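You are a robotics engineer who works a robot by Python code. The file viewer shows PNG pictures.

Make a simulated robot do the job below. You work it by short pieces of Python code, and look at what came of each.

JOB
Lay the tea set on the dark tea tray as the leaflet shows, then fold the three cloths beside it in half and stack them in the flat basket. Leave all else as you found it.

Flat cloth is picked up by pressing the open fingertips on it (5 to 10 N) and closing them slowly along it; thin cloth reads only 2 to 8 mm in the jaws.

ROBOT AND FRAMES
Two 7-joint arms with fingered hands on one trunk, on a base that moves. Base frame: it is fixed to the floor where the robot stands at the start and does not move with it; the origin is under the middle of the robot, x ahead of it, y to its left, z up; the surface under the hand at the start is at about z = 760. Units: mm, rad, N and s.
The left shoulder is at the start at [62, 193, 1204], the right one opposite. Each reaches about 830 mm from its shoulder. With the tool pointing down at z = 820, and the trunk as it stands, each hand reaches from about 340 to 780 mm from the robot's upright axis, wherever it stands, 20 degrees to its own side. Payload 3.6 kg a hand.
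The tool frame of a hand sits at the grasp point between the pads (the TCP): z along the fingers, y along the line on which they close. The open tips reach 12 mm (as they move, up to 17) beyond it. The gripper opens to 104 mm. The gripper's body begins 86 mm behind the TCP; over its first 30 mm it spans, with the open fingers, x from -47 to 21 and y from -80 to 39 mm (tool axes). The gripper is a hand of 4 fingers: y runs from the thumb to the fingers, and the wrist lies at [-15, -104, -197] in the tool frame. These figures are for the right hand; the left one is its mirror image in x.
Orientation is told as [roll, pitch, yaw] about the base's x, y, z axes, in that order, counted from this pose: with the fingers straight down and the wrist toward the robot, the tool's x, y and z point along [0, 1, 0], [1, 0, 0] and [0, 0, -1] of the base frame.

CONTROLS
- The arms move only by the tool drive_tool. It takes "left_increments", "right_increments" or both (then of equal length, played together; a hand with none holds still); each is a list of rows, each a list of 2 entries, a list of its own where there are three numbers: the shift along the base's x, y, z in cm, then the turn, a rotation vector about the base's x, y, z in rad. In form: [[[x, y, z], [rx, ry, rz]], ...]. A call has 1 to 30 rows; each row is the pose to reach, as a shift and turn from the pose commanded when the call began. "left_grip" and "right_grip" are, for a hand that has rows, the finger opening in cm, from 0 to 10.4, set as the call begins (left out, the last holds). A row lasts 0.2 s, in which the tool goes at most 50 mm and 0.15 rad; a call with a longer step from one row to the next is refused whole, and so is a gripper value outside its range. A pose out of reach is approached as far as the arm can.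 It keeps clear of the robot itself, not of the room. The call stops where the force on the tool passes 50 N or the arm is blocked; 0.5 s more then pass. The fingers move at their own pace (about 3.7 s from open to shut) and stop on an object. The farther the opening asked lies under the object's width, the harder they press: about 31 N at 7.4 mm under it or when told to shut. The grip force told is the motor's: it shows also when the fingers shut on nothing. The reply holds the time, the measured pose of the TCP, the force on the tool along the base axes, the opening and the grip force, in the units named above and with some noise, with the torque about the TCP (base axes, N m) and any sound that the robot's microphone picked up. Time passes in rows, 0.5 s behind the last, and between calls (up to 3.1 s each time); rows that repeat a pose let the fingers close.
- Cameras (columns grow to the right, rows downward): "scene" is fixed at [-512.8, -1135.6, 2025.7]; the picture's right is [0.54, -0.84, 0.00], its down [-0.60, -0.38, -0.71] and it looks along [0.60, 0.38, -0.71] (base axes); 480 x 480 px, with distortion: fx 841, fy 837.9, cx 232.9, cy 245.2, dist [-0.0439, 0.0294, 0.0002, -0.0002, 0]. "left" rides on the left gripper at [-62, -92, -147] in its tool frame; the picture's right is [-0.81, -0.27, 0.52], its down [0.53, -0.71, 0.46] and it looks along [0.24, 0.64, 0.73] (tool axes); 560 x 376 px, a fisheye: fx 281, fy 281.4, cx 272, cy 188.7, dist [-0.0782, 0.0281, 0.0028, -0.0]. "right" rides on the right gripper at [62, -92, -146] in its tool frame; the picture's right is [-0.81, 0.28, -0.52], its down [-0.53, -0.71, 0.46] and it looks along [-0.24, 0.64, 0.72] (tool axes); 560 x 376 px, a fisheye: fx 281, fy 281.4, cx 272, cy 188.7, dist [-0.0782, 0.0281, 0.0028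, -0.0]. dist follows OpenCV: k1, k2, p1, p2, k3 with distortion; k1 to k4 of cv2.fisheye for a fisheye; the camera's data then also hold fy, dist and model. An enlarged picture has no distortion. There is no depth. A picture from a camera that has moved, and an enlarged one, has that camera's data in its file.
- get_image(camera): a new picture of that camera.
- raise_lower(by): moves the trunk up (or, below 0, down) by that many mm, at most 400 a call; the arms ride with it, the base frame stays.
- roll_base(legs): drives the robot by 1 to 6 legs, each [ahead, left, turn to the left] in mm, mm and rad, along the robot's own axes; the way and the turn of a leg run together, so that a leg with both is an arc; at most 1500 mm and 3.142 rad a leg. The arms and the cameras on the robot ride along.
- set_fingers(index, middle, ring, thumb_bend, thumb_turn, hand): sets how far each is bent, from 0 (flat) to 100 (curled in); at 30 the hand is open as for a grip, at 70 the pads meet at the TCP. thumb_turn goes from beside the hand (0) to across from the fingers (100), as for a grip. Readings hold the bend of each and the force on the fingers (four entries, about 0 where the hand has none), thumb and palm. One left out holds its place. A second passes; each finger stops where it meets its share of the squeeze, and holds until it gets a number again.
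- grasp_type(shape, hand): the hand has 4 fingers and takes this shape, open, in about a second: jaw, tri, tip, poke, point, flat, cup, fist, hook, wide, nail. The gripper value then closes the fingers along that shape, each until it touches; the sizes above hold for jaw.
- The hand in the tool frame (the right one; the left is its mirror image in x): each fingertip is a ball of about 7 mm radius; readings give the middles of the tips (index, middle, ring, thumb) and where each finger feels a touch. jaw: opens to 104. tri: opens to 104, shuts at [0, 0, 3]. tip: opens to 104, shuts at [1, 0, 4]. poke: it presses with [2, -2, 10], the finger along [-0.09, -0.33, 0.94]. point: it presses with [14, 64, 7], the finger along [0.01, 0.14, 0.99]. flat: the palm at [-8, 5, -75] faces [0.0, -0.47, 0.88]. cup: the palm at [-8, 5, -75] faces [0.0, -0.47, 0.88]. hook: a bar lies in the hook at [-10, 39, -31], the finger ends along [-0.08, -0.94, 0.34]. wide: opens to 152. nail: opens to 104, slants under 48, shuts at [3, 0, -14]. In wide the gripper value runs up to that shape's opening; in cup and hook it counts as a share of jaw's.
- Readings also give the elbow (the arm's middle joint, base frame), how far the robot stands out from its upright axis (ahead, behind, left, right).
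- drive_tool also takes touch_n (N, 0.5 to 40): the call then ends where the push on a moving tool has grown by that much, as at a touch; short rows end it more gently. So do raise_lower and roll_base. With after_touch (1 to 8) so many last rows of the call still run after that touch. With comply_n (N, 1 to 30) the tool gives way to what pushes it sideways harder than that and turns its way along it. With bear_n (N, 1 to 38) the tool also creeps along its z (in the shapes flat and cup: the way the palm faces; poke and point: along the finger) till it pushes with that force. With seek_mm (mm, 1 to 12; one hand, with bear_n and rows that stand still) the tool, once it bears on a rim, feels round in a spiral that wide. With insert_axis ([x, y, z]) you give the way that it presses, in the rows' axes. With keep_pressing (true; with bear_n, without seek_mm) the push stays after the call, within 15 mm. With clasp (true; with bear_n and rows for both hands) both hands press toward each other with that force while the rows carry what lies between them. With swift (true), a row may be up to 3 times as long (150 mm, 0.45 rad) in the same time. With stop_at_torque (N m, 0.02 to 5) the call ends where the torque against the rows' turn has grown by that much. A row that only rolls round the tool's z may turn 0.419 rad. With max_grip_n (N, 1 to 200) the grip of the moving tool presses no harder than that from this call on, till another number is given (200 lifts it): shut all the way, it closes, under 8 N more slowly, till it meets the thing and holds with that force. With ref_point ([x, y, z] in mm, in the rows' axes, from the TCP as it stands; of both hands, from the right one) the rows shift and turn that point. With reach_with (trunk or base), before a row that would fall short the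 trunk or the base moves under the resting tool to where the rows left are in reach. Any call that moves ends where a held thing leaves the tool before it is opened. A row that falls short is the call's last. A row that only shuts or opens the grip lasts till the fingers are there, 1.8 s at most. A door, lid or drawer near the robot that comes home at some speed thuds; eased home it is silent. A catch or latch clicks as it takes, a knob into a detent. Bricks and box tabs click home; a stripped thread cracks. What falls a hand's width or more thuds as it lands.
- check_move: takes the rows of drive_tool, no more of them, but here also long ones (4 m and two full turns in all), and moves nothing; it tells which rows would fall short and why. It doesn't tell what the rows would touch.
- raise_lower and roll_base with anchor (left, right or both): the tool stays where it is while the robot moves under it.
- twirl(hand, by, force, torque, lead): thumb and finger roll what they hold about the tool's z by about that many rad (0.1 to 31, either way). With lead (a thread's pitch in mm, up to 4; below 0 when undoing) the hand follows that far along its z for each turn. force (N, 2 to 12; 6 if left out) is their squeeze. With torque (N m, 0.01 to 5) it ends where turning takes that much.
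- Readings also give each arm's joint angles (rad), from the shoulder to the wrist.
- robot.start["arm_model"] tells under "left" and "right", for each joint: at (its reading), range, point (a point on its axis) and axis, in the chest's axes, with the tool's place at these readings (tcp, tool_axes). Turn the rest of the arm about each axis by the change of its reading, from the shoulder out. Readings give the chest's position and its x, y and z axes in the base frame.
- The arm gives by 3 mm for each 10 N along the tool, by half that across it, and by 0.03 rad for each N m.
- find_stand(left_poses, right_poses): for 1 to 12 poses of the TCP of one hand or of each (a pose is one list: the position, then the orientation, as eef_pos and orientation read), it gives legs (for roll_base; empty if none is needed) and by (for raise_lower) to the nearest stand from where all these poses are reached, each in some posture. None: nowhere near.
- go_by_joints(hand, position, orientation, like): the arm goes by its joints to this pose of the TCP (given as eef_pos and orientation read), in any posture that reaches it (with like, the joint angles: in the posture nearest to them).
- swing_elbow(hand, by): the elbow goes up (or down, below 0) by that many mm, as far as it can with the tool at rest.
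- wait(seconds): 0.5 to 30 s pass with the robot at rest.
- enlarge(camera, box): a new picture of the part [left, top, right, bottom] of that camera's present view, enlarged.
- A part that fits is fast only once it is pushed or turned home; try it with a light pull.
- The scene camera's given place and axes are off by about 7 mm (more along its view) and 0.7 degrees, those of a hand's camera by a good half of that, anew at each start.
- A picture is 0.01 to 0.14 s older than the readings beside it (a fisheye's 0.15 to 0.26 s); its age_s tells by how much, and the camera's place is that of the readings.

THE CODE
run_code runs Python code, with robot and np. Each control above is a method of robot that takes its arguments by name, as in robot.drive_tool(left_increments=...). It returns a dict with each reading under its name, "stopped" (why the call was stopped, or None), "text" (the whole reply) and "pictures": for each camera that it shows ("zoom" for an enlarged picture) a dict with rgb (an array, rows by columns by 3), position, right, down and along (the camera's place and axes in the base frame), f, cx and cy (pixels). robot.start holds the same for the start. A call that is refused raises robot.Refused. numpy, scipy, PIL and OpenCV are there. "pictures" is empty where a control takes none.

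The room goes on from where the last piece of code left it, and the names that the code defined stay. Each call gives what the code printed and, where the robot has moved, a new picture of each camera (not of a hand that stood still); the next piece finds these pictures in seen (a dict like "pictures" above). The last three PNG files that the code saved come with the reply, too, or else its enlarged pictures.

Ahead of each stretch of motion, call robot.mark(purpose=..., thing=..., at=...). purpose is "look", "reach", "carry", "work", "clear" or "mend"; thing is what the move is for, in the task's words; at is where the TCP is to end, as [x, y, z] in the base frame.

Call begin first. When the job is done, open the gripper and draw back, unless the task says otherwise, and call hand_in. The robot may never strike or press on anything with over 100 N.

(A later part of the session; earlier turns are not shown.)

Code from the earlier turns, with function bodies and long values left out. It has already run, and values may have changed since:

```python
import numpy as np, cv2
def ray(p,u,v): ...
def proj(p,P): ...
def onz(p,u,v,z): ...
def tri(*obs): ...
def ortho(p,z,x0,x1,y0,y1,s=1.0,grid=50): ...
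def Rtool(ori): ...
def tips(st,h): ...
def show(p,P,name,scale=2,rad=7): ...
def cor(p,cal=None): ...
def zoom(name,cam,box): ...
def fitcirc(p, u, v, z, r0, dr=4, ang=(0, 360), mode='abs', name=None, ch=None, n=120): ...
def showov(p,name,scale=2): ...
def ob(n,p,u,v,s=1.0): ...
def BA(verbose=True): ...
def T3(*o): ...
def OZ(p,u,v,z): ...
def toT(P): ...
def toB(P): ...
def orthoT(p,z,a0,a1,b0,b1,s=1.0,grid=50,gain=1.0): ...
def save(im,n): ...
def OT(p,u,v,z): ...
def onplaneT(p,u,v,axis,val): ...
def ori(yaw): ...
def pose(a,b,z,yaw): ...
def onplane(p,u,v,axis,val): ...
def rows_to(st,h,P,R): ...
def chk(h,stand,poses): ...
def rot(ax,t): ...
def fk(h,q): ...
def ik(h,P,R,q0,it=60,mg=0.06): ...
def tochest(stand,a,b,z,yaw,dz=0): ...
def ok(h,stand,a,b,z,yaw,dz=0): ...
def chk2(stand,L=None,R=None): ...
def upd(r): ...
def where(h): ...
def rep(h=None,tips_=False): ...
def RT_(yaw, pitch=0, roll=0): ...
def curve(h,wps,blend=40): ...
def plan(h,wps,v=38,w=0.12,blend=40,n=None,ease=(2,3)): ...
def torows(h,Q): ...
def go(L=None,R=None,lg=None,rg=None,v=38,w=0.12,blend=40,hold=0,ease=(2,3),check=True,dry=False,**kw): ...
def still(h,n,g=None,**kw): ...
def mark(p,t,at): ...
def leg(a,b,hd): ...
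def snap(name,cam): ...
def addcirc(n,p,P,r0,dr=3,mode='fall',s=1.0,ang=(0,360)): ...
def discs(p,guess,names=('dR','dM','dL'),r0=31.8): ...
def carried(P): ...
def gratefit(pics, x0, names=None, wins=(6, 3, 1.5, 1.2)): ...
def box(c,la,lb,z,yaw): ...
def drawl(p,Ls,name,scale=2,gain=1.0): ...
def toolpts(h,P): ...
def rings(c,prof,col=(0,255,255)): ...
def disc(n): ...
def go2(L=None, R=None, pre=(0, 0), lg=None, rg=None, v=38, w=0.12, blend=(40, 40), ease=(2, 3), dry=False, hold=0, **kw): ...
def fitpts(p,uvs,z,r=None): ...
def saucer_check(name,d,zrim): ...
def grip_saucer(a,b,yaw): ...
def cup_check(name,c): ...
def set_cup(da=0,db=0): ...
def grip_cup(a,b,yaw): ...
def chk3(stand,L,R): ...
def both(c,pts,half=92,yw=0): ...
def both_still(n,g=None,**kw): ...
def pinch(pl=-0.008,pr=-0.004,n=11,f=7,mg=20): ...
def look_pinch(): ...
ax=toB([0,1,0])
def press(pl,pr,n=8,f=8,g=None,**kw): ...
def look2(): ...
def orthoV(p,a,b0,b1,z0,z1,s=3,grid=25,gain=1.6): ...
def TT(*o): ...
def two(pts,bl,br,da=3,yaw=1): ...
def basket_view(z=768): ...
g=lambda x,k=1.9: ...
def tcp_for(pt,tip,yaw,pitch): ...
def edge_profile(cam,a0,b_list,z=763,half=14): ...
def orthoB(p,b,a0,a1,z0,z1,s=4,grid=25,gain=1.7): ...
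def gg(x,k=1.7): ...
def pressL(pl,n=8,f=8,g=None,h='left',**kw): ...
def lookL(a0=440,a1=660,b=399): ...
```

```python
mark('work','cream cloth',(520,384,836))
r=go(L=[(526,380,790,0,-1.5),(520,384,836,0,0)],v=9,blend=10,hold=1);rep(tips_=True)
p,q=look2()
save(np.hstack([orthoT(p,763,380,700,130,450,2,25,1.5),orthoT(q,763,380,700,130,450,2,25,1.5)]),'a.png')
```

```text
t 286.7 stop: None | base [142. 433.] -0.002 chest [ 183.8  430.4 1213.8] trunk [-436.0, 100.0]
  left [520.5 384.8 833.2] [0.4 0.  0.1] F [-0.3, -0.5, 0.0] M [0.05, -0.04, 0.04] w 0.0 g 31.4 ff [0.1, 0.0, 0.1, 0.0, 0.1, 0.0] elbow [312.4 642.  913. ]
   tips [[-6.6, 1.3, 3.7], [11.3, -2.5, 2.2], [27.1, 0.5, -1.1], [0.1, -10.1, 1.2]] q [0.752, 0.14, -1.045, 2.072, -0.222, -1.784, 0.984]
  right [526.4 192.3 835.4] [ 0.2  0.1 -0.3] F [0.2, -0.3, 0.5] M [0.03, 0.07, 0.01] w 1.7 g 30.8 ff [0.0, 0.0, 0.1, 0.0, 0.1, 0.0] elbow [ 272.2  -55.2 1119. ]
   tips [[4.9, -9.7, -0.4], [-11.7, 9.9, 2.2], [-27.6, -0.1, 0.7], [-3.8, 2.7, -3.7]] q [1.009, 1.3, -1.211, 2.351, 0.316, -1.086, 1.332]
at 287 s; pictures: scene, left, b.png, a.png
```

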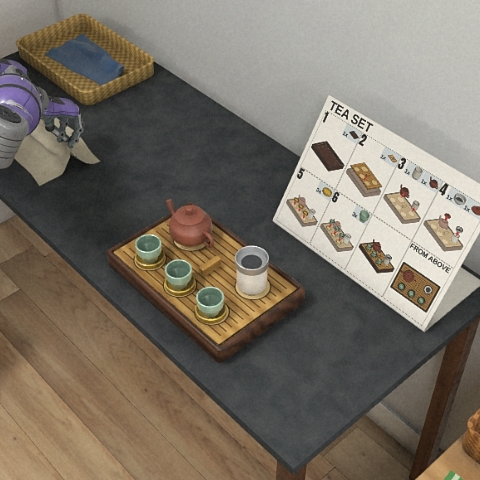

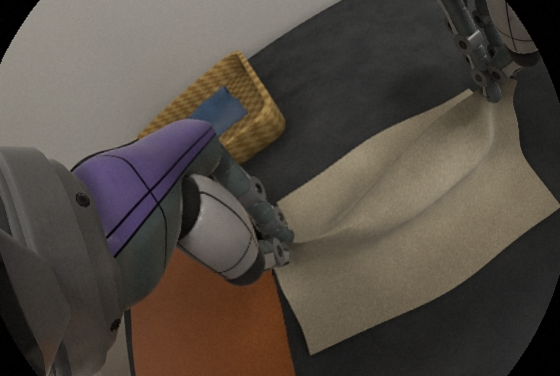

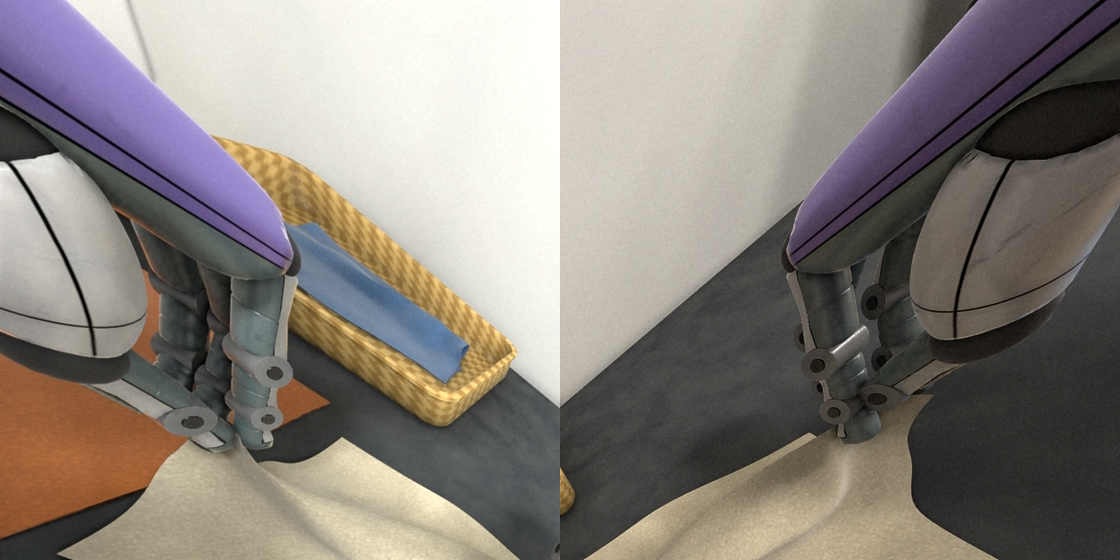

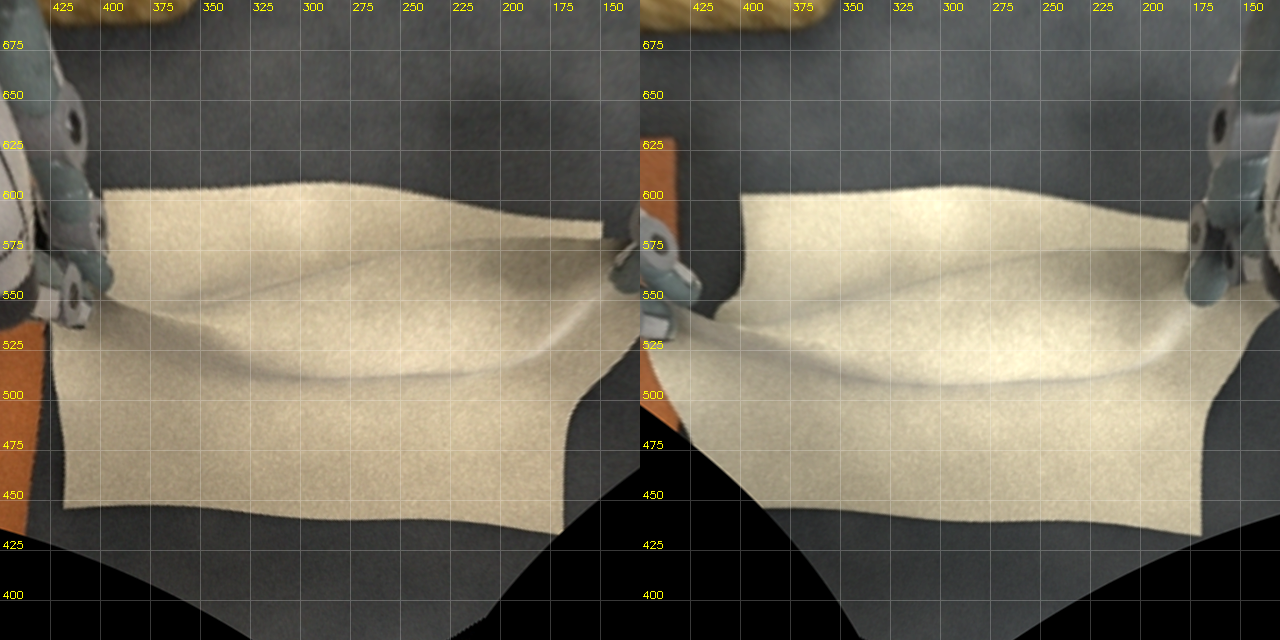

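```python
mark('carry','cream cloth',(590,350,960))
Lw=[(522,387,880,0,0),(560,420,940,0,0),(600,450,968,0,0)];Rw=[(526,192,880,0,0),(562,224,940,0,0),(601,254,968,0,0)]
go2(L=Lw,R=Rw,v=16,blend=(30,30),dry=True)
r=go2(L=Lw,R=Rw,v=16,blend=(30,30),hold=2);rep()
p=snap('lfull','left');q=snap('rfull','right');s=zoom('sc','scene',[0,20,150,170])
save(np.hstack([orthoV(p,598,200,520,780,1000,2),orthoV(q,598,200,520,780,1000,2)]),'a.png');save(gg(s,1.3),'b.png')
```

```text
14 rows ['every row is in reach']
t 290.0 stop: None | base [142. 433.] -0.002 chest [ 183.8  430.5 1213.7] trunk [-436.0, 100.0]
  left [600.  450.3 968.2] [0.1 0.3 0.1] F [-0.6, 0.1, 0.0] M [-0.02, -0.08, 0.01] w 0.0 g 30.9 ff [0.0, 0.1, 0.0, 0.0, 0.1, 0.0] elbow [352.3 567.  937. ]
  right [600.9 253.9 968.2] [0.2 0.  0.2] F [0.0, 0.1, 0.6] M [-0.01, 0.05, -0.01] w 1.7 g 31.0 ff [0.0, 0.0, 0.0, 0.1, 0.0, 0.0] elbow [ 364.4  -13.6 1111. ]
at 290 s; pictures: scene, right, left, a.png, b.png
```

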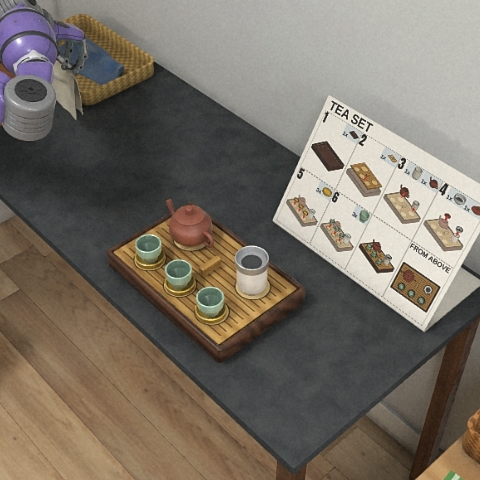

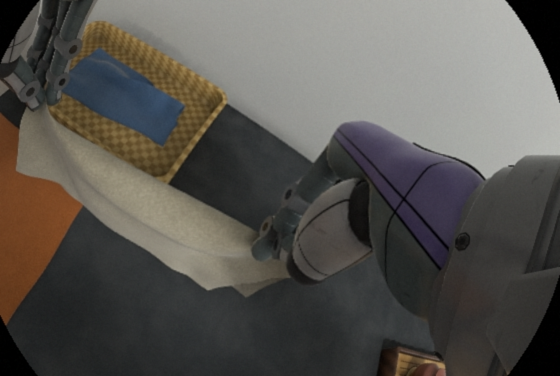

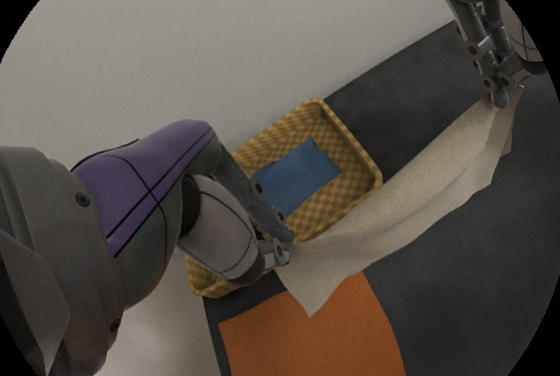

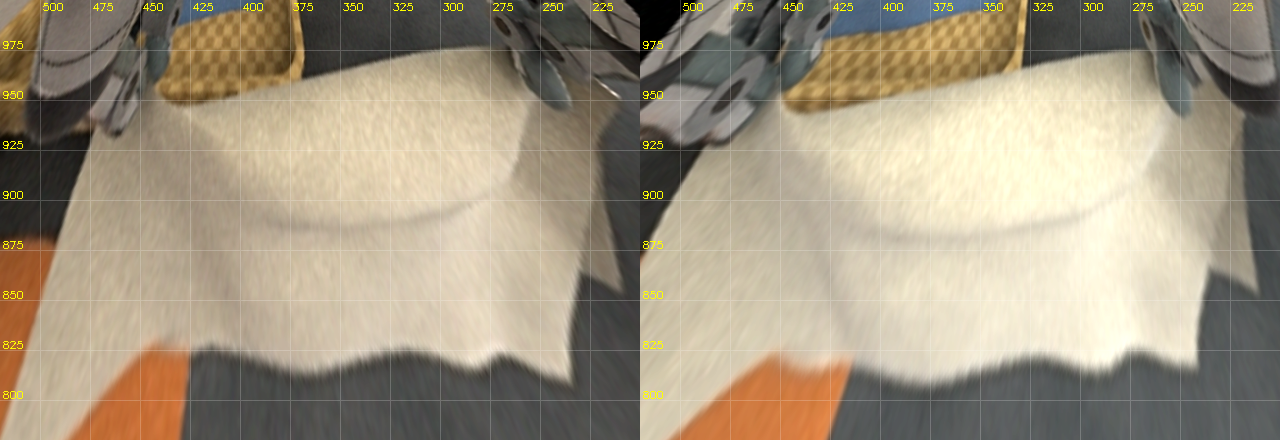

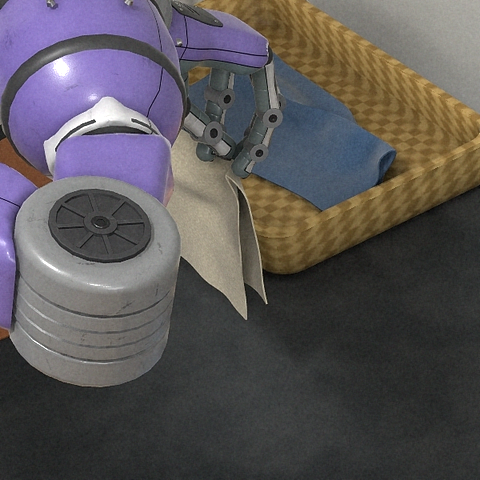

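```python
print('NL',TT((p,310,317),(q,17,170)))
print('NR',TT((p,490,183),(q,207,290),(s,246,319)))
print('FR',TT((p,511,152),(q,247,296),(s,267,304)))
b=zoom('t2','right',[0,70,130,200]);c=zoom('t3','left',[440,70,560,190]);d=zoom('t4','left',[240,210,370,340]);e=zoom('t5','right',[180,200,310,330])
save(np.vstack([np.hstack([gg(b,1.5),gg(c,1.8)]),np.hstack([gg(d,1.8),gg(e,1.5)])]),'a.png')
```

```text
NL (array([565. , 483.9, 866.7]), [0.1, 0.1])
NR (array([593.4, 244.7, 828.4]), [0.5, 1.8, 1.7])
FR (array([596.3, 211.9, 859.4]), [1.3, 0.9, 0.6])
at 291 s; pictures: a.png
```

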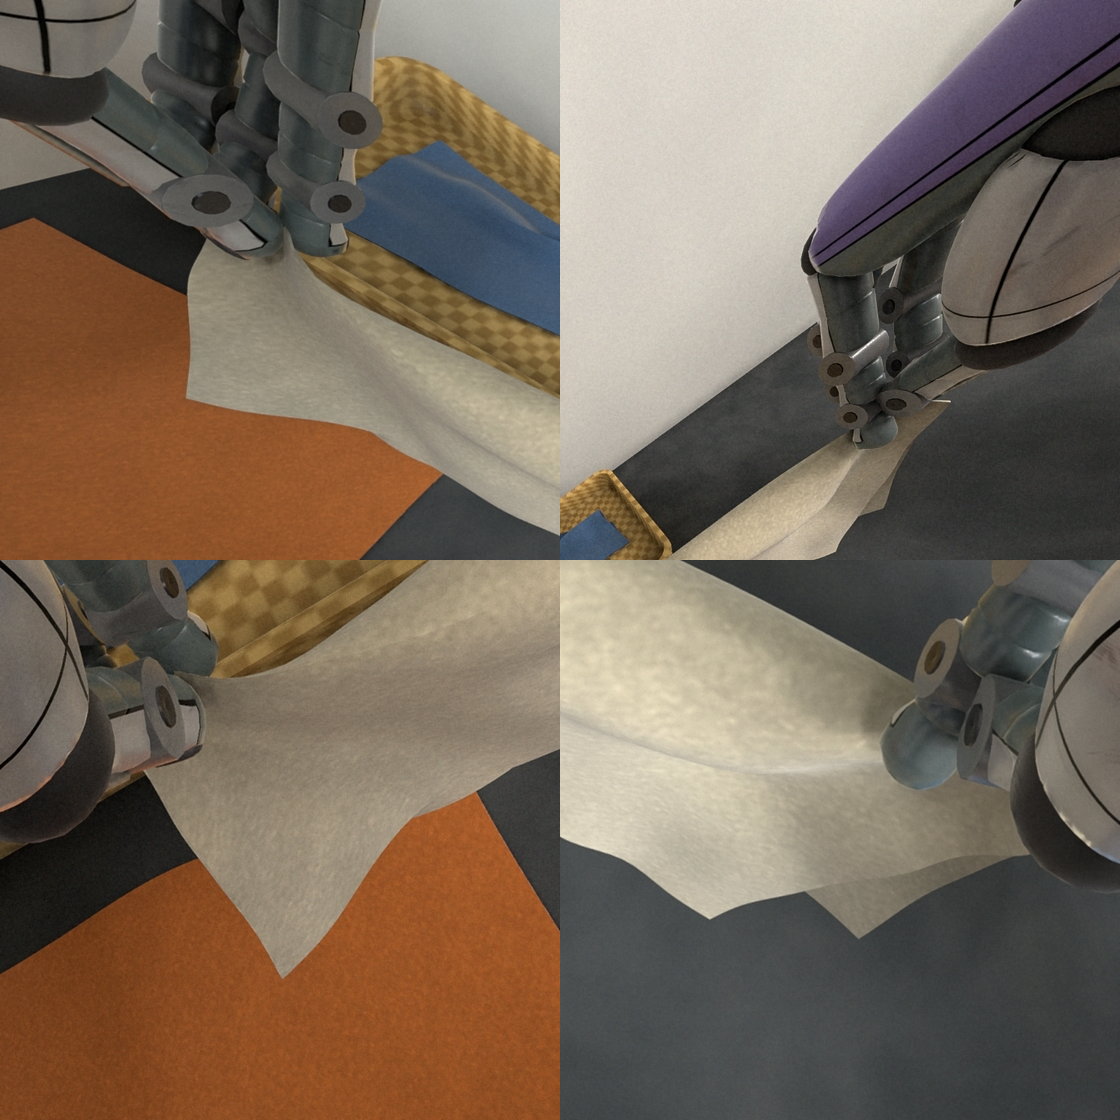

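```python
mark('mend','cream cloth',(610,287,777))
pts=[(512,930),(505,880),(610,777)]
Lw=[(a,386,z,0,0) for a,z in pts];Rw=[(a,190,z,0,0) for a,z in pts]
go2(L=Lw,R=Rw,v=16,blend=([25,15],[25,15]),dry=True)
r=go2(L=Lw,R=Rw,v=16,blend=([25,15],[25,15]),hold=1);rep()
p=snap('lfull','left');q=snap('rfull','right');s=zoom('sc','scene',[20,100,120,200])
save(np.hstack([orthoT(p,764,420,700,130,450,2,25,1.5),orthoT(q,764,420,700,130,450,2,25,1.5)]),'a.png');save(gg(cv2.resize(s['rgb'],None,fx=1.5,fy=1.5,interpolation=cv2.INTER_CUBIC) if 0 else s,1.3),'b.png')
```

```text
22 rows ['right hand would fall short: row 7, 8, 9, 10 (row 7: joint 4 at its end (1 is at the shoulder); short by 9.0 mm and 0.0 rad; another posture of the arm reaches the last pose; with reach_with the robot looks for a place from which the rows are in reach)']
Traceback (most recent call last):
  File "code111", line 5, in <module>
    r=go2(L=Lw,R=Rw,v=16,blend=([25,15],[25,15]),hold=1);rep()
  File "code36", line 15, in go2
    if 'every row is in reach' not in t[0]: raise Exception(str(t))
                                            ^^^^^^^^^^^^^^^^^^^^^^^
Exception: ['right hand would fall short: row 7, 8, 9, 10 (row 7: joint 4 at its end (1 is at the shoulder); short by 9.0 mm and 0.0 rad; another posture of the arm reaches the last pose; with reach_with the robot looks for a place from which the rows are in reach)', 'left fingertips at the last pose, as now bent (base frame): [[691.0, 199.0, 773.0], [693.0, 217.0, 775.0], [699.0, 232.0, 777.0], [682.0, 209.0, 776.0]]', 'right fingertips at the last pose, as now bent (base frame): [[632.0, 25.0, 778.0], [645.0, 3.0, 775.0], [631.0, -10.0, 777.0], [641.0, 13.0, 781.0]]']
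at 291 s; pictures: scene
```

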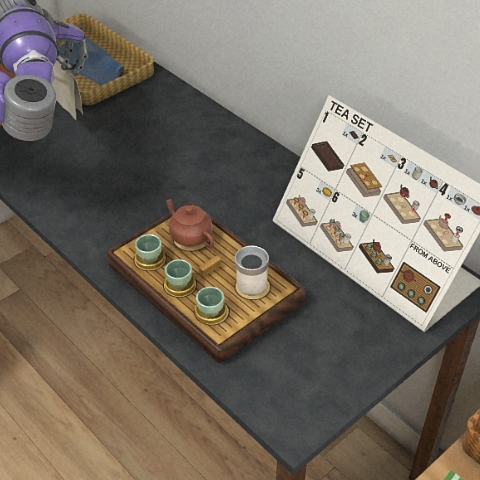

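```python
mark('mend','cream cloth',(630,272,777))
pts=[(536,925),(528,880),(630,777)]
Lw=[(a,370,z,0,0) for a,z in pts];Rw=[(a,174,z,0,0) for a,z in pts]
r=go2(L=Lw,R=Rw,v=16,blend=([25,15],[25,15]),hold=1);rep()
p=snap('lfull','left');q=snap('rfull','right');s=zoom('sc','scene',[40,100,140,200])
save(np.hstack([orthoT(p,764,420,700,110,430,2,25,1.5),orthoT(q,764,420,700,110,430,2,25,1.5)]),'a.png');save(gg(s,1.3),'b.png')
```

```text
t 295.4 stop: None | base [142. 433.] -0.002 chest [ 184.   430.4 1213.1] trunk [-436.0, 100.0]
  left [629.8 369.8 776.7] [-0.2 -0.1  0.1] F [-0.6, 0.1, 0.7] M [0.0, -0.05, 0.03] w 0.0 g 31.3 ff [0.0, 0.0, 0.0, 0.1, 0.0, 0.1] elbow [344.3 606.3 926. ]
  right [629.9 174.6 777.3] [ 0.   0.1 -0.1] F [0.2, -0.1, 0.3] M [0.01, 0.06, 0.01] w 2.9 g 31.2 ff [0.0, 0.1, 0.0, 0.0, 0.0, 0.0] elbow [ 320.4  -19.7 1072. ]
at 295 s; pictures: scene, right, left, a.png, b.png
```

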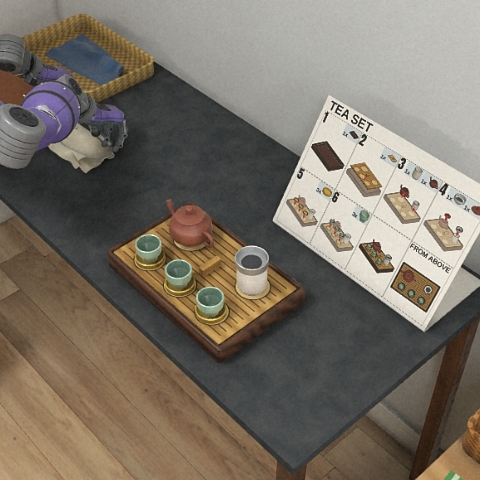

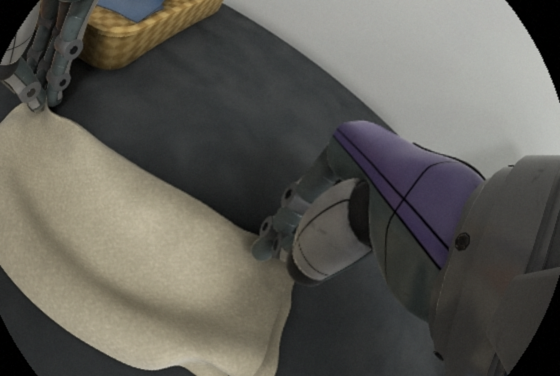

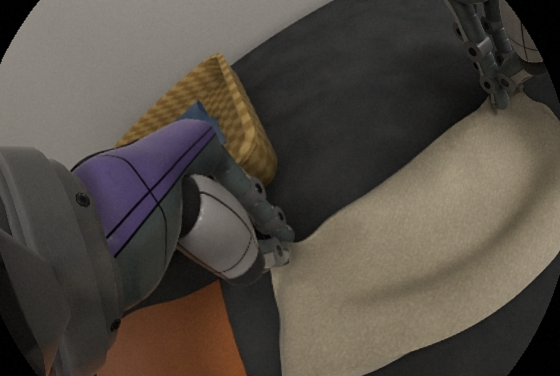

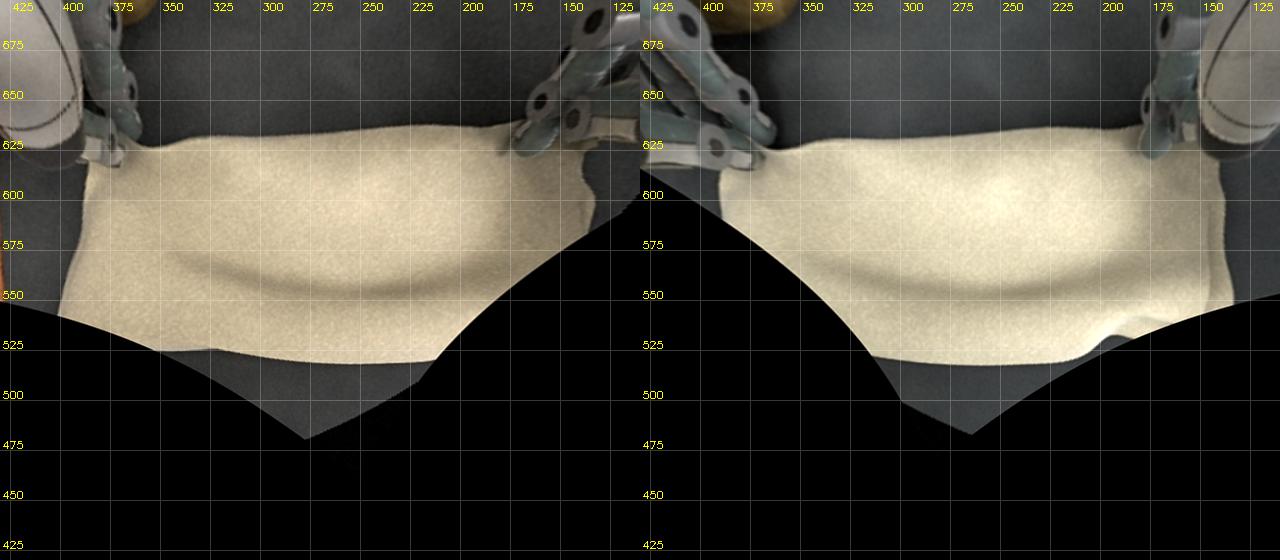

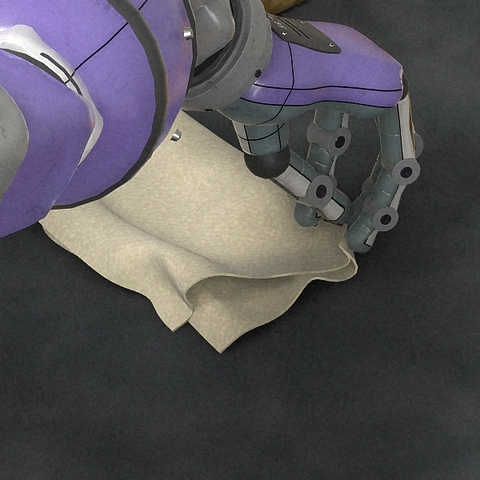

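```python
r=go2(R=[(630,176,790,0,0),(612,178,800,0,-1)],pre=(0,3),rg=48,v=7,blend=(0,8),ease=(1,2),hold=1);rep(tips_=True)
def lookR(a0=500,a1=680,b=145):
    p=snap('lfull','left');q=snap('rfull','right');s=zoom('sc','scene',[60,115,135,190]);c=zoom('t3','left',[400,60,560,220])
    save(np.hstack([cv2.resize(gg(s,1.3),(560,560)),gg(c,1.7)]),'b.png')
    save(np.hstack([orthoT(q,764,480,700,110,430,2,25,1.5),cv2.resize(orthoB(s,b,a0,a1,745,820,4,25,1.3),(720,440))]),'a.png');return p,q,s,c
p,q,s,c=lookR()
```

```text
t 298.5 stop: None | base [142. 433.] -0.002 chest [ 184.   430.4 1213.1] trunk [-436.0, 100.0]
  left [629.8 370.  776.7] [-0.2 -0.1  0.1] F [-0.5, 0.0, 0.6] M [-0.01, -0.05, 0.03] w 0.0 g 30.8 ff [0.0, 0.0, 0.0, 0.1, 0.0, 0.1] elbow [344.  607.2 926. ]
   tips [[-6.6, 1.3, 3.7], [11.3, -2.5, 2.2], [27.1, 0.5, -1.1], [0.1, -10.1, 1.2]] q [0.85, 0.017, -0.881, 1.585, -0.166, -1.419, 0.894]
  right [612.  177.6 799.4] [-0.3 -1.  -0.2] F [0.0, 0.3, 0.4] M [-0.04, 0.03, -0.03] w 47.3 g 0.1 ff [0.0, 0.0, 0.0, 0.0, 0.0, 0.0] elbow [ 308.8  -30.3 1083. ]
   tips [[6.2, 31.0, 3.9], [-11.2, 30.5, 3.5], [-27.2, 31.8, -0.1], [0.9, -31.9, 3.4]] q [1.07, 1.121, -1.175, 1.998, 0.403, -0.955, 1.15]
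at 299 s; pictures: scene, right, b.png, a.png
```

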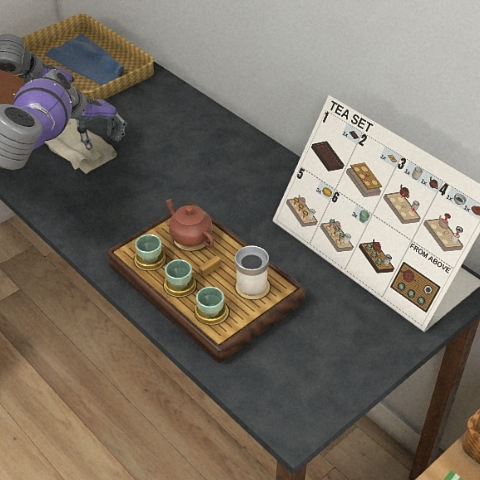

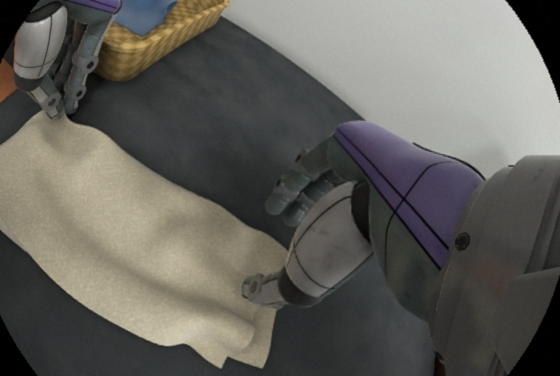

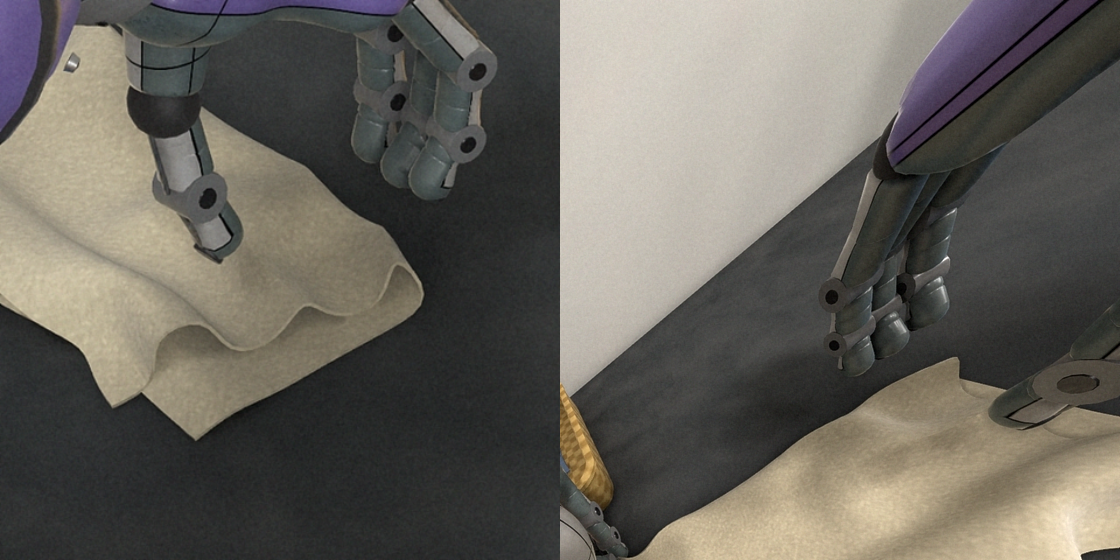

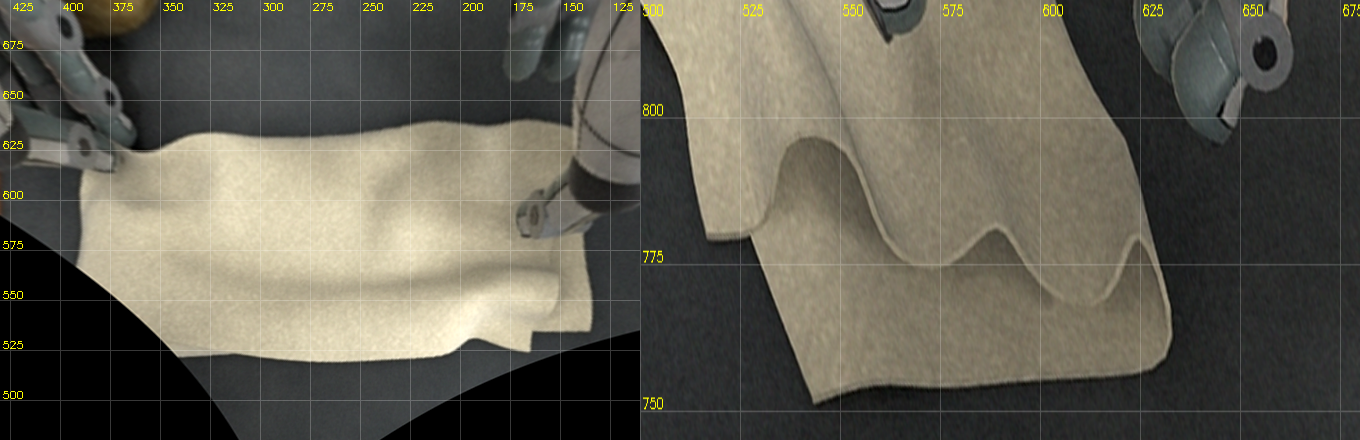

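```python
k=480/560
for n,(u,v),z in [('NR',(113,407),765),('FR',(197,440),763),('valley2',(248,349),766),('valley1',(352,317),766),('foldfoot',(415,310),763)]:
    print(n,OT(s,u*k,v*k,z))
print('loop apex',TT((s,400*k,265*k),(c,957-560,358)))
for z in (772,776,780): print('wave',z,OT(s,305*k,308*k,z))
s2=zoom('sc2','scene',[85,140,125,180]);c2=zoom('t3','left',[480,90,560,170]);e=zoom('t5','right',[190,200,320,330])
save(np.hstack([cv2.resize(gg(s2,1.4),(560,560)),gg(e,1.5)]),'a.png');save(gg(c2,1.8),'b.png')
```

```text
NR [525.1 160.7 765. ]
FR [537.1 132.  763. ]
valley2 [572.7 155.4 766. ]
valley1 [606.8 146.8 766. ]
foldfoot [625.9 139.6 763. ]
loop apex (array([625. , 144.1, 778.8]), [0.3, 0.3])
wave 772 [594.4 153.8 772. ]
wave 776 [591.9 149.4 776. ]
wave 780 [589.4 145.  780. ]
at 299 s; pictures: a.png, b.png
```

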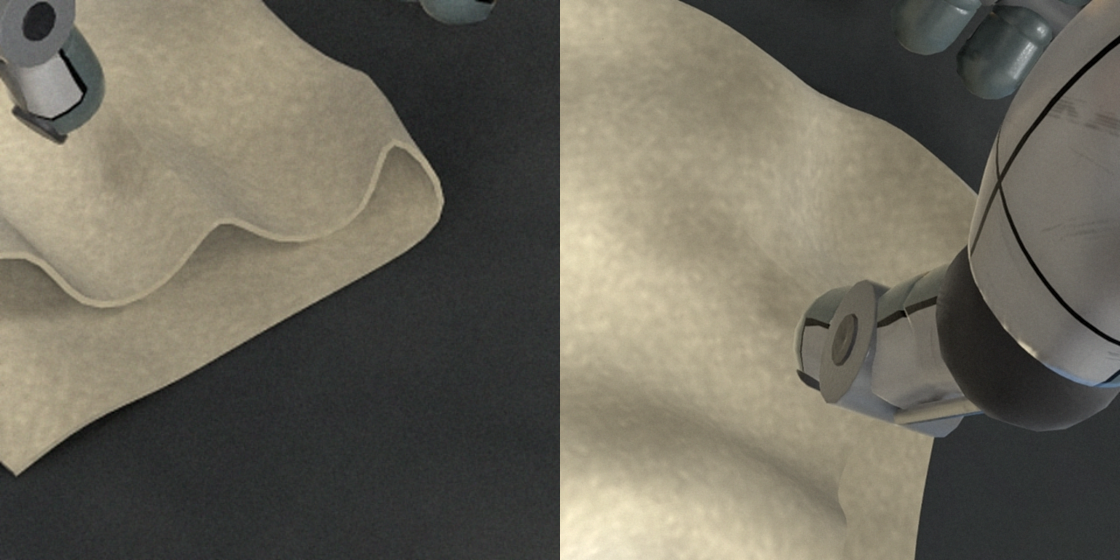

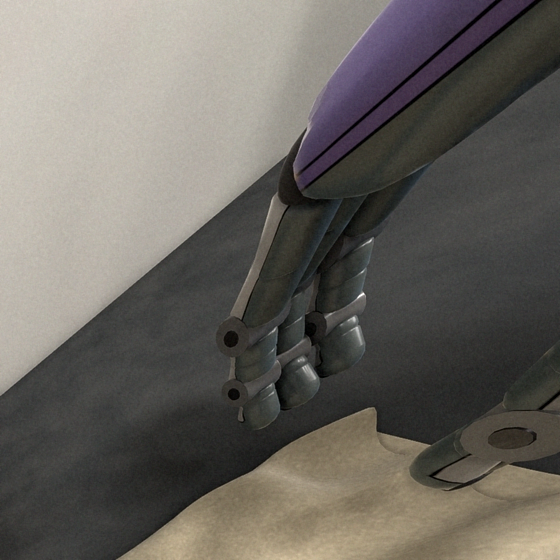

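```python
mark('mend','cream cloth',(592,168,775))
r=go(R=[(592,168,796,0,-1),(592,168,781,0,-1)],rg=33,v=7,blend=8,ease=(1,2))
r=go(R=[(592,168,771,0,-1)],v=3,ease=(1,1),touch_n=3);rep('right',True)
p,q,s,c=lookR(b=150)
```

```text
t 301.7 stop: stopped in row 4 (right hand): the force on the tool changed by as much as was asked; the commanded pose now lies on the row's line, as far along as the tool got | base [142. 433.] -0.002 chest [ 183.8  430.5 1213.1] trunk [-436.0, 100.0]
  right [592.4 168.7 774.4] [ 0.4 -0.9  0.3] F [-0.5, -0.1, 1.5] M [-0.04, 0.04, -0.01] w 32.8 g 0.2 ff [0.0, 0.0, 0.0, 0.0, 0.0, 0.0] elbow [ 293.7  -35.6 1081. ]
   tips [[6.1, 23.2, 4.0], [-10.9, 23.3, 2.8], [-26.6, 24.5, 0.1], [0.5, -25.1, 3.7]] q [0.988, 1.148, -1.18, 1.986, 0.33, -0.871, 1.196]
at 302 s; pictures: scene, right, b.png, a.png
```

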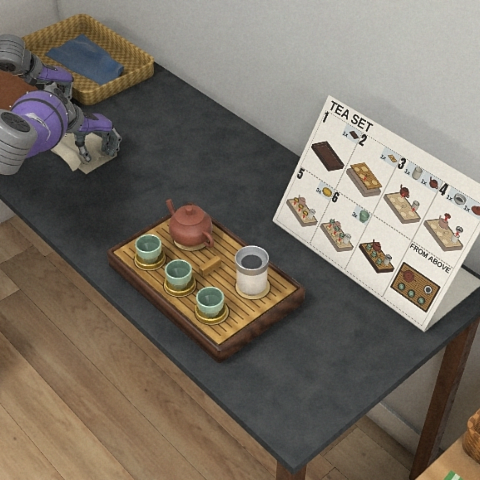

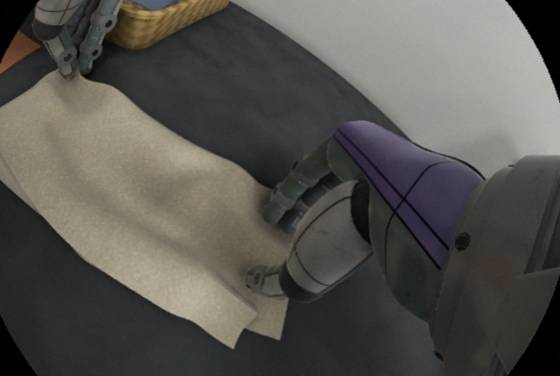

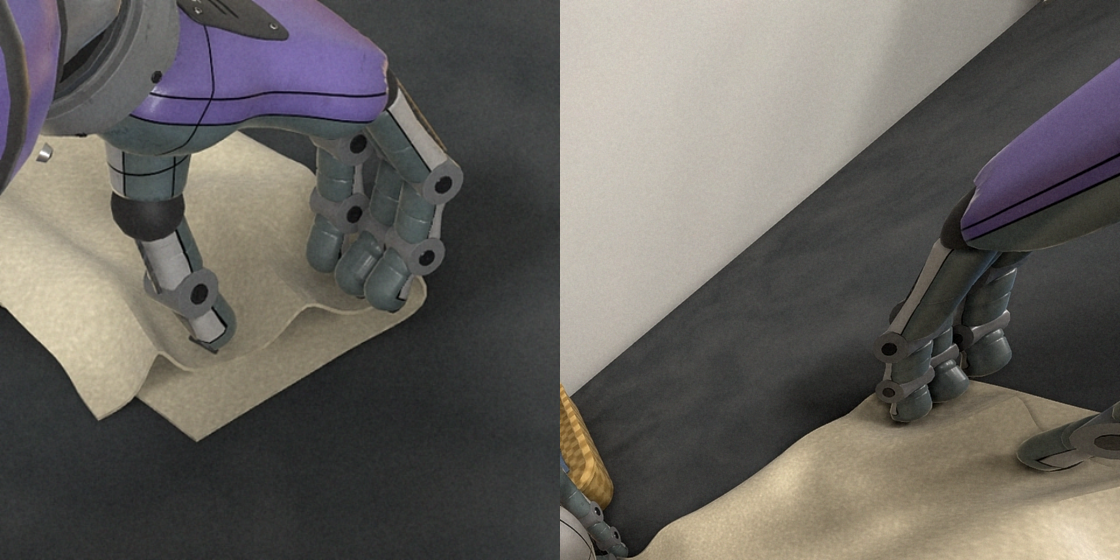

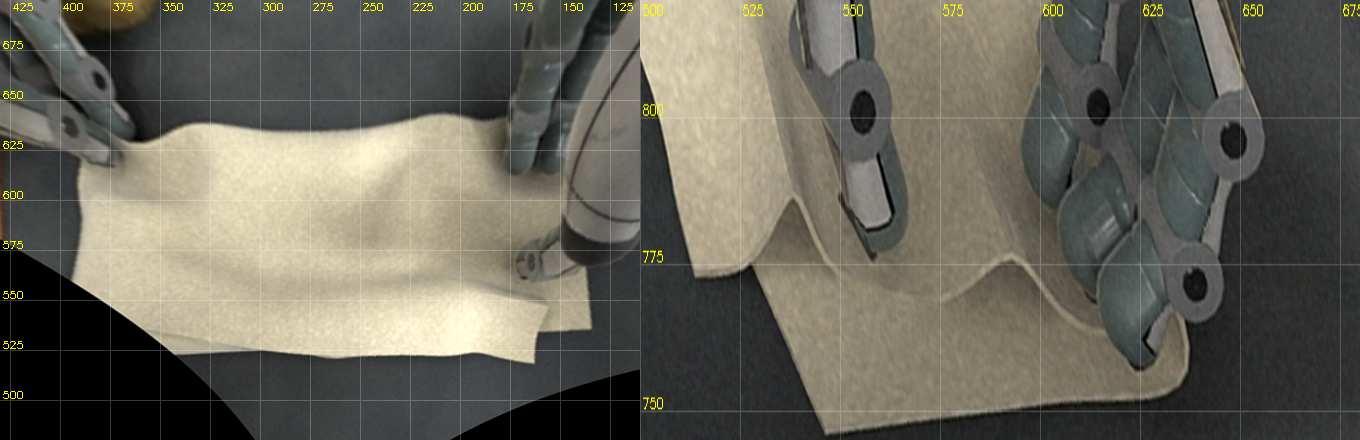

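```python
r=pressL(0,n=9,f=5,g=0,h='right')
p,q,s,c=lookR(b=150)
```

```text
t 305.3 stop: None | base [142. 433.] -0.002 chest [ 183.7  430.7 1213.2] trunk [-436.0, 100.0]
  right [593.1 168.8 773.5] [ 0.4 -1.   0.3] F [-0.6, 0.6, 4.8] M [-0.04, 0.05, -0.04] w 0.0 g 30.9 ff [0.1, 0.0, 0.0, 0.0, 0.1, 0.0] elbow [ 294.4  -34.4 1080. ]
   tips [[7.3, 2.5, 4.1], [-12.9, 0.2, 3.0], [-27.4, -0.1, 0.3], [0.3, -9.4, 1.6]] q [0.986, 1.145, -1.178, 1.981, 0.328, -0.867, 1.196]
at 305 s; pictures: scene, right, b.png, a.png
```

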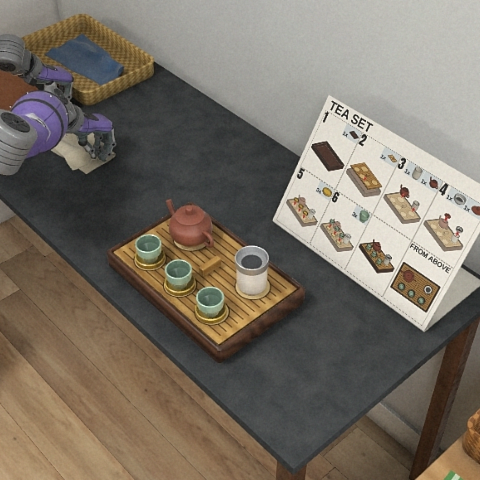

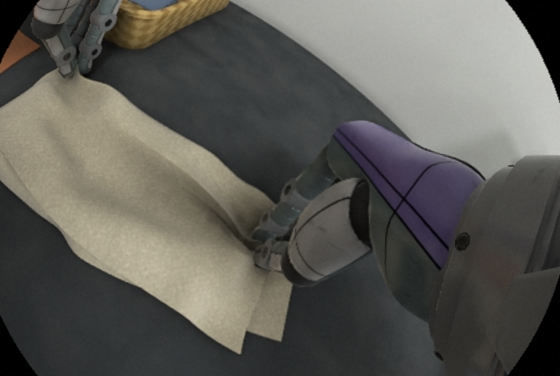

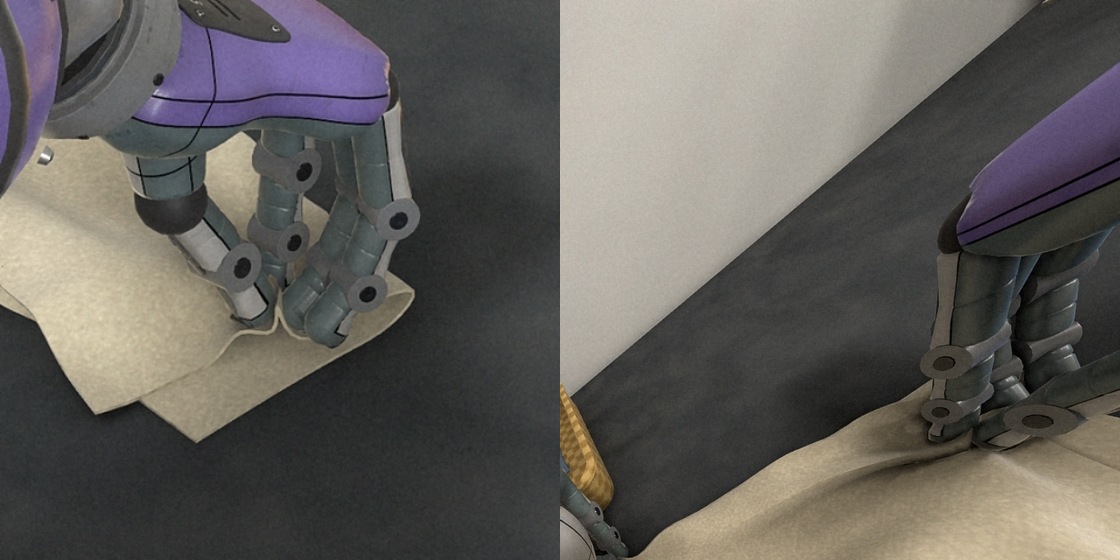

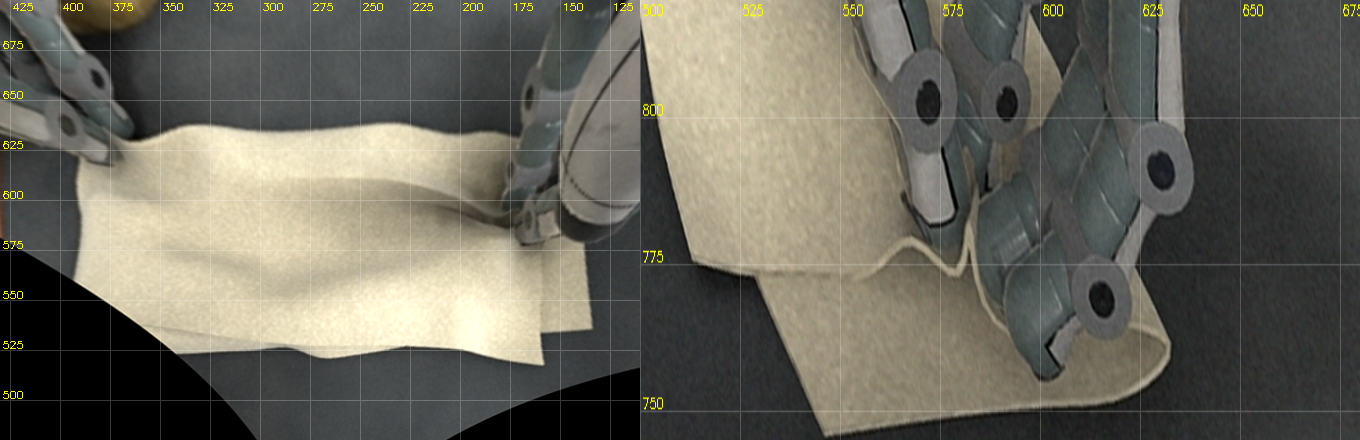

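```python
mark('carry','cream cloth',(715,512,978))
Lw=[(620,371,810,0,0),(610,374,900,0,0),(630,450,975,0,0),(715,614,978,0,0)];Rw=[(596,168,810,0,0),(608,169,900,0,0),(630,245,975,0,0),(715,409,978,0,0)]
go2(L=Lw,R=Rw,v=20,blend=(35,35),ease=(4,4),dry=True)
Lw1,Rw1=Lw[:1]+[(615,372,845,0,0)],Rw[:1]+[(601,168.5,845,0,0)]
r=go2(L=Lw1,R=Rw1,v=10,blend=(10,10),ease=(2,1));rep()
p=snap('lfull','left');q=snap('rfull','right');s=zoom('sc','scene',[40,90,140,190]);save(gg(s,1.3),'b.png')
```

```text
25 rows ['every row is in reach']
t 307.5 stop: None | base [142. 433.] -0.002 chest [ 184.   430.4 1213.1] trunk [-436.0, 100.0]
  left [615.1 371.9 844.9] [0.  0.1 0.1] F [-0.2, -0.1, -0.1] M [0.01, -0.03, 0.02] w 0.0 g 31.1 ff [0.0, 0.0, 0.0, 0.0, 0.0, 0.0] elbow [352.7 602.4 931. ]
  right [600.3 168.1 842.3] [-0.2  0.2 -0.1] F [-0.1, 0.2, 0.3] M [-0.02, 0.01, -0.02] w 0.0 g 31.2 ff [0.0, 0.1, 0.1, 0.1, 0.0, 0.0] elbow [ 297.4  -44.9 1107. ]
at 308 s; pictures: scene, right, left, b.png
```

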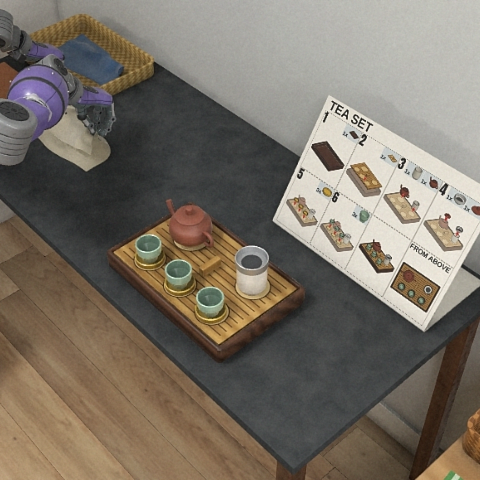

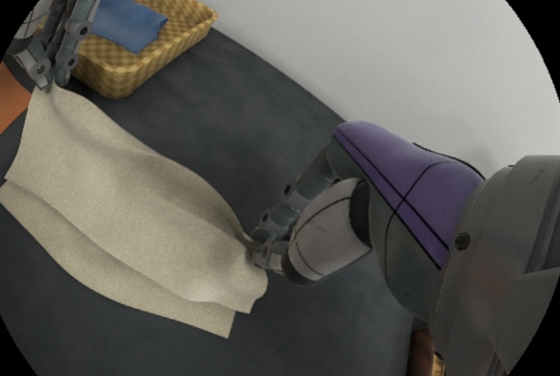

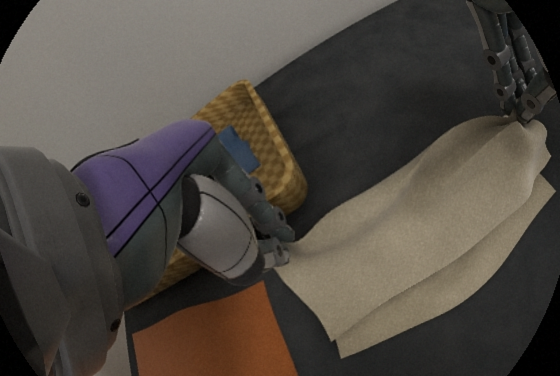

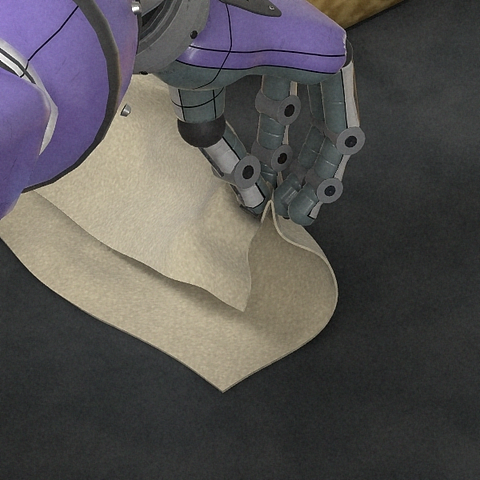

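```python
Lw=[(612,378,915,0,0),(635,452,975,0,0),(715,615,978,0,0)];Rw=[(610,168,915,0,0),(635,242,975,0,0),(715,405,978,0,0)]
r=go2(L=Lw,R=Rw,v=20,blend=(35,35),ease=(2,4),hold=2);rep()
p=snap('lfull','left');q=snap('rfull','right');s=zoom('sc','scene',[0,0,150,120])
save(np.hstack([orthoV(p,712,360,680,780,1000,2),orthoV(q,712,360,680,780,1000,2)]),'a.png');save(gg(s,1.3),'b.png')
```

```text
t 312.3 stop: None | base [142. 433.] -0.002 chest [ 184.2  430.5 1212.4] trunk [-436.0, 100.0]
  left [714.9 615.2 978. ] [ 0.   0.  -0.1] F [-0.5, 0.0, -0.4] M [-0.01, -0.08, 0.02] w 0.0 g 31.1 ff [0.0, 0.1, 0.0, 0.1, 0.0, 0.0] elbow [ 408.7  757.4 1011. ]
  right [715.3 405.1 978. ] [ 0.1 -0.1 -0.1] F [-0.4, -0.1, 0.4] M [0.01, -0.02, 0.0] w 0.0 g 30.5 ff [0.1, 0.0, 0.0, 0.0, 0.0, 0.0] elbow [ 482.7  141.4 1100. ]
at 312 s; pictures: scene, right, left, a.png, b.png
```

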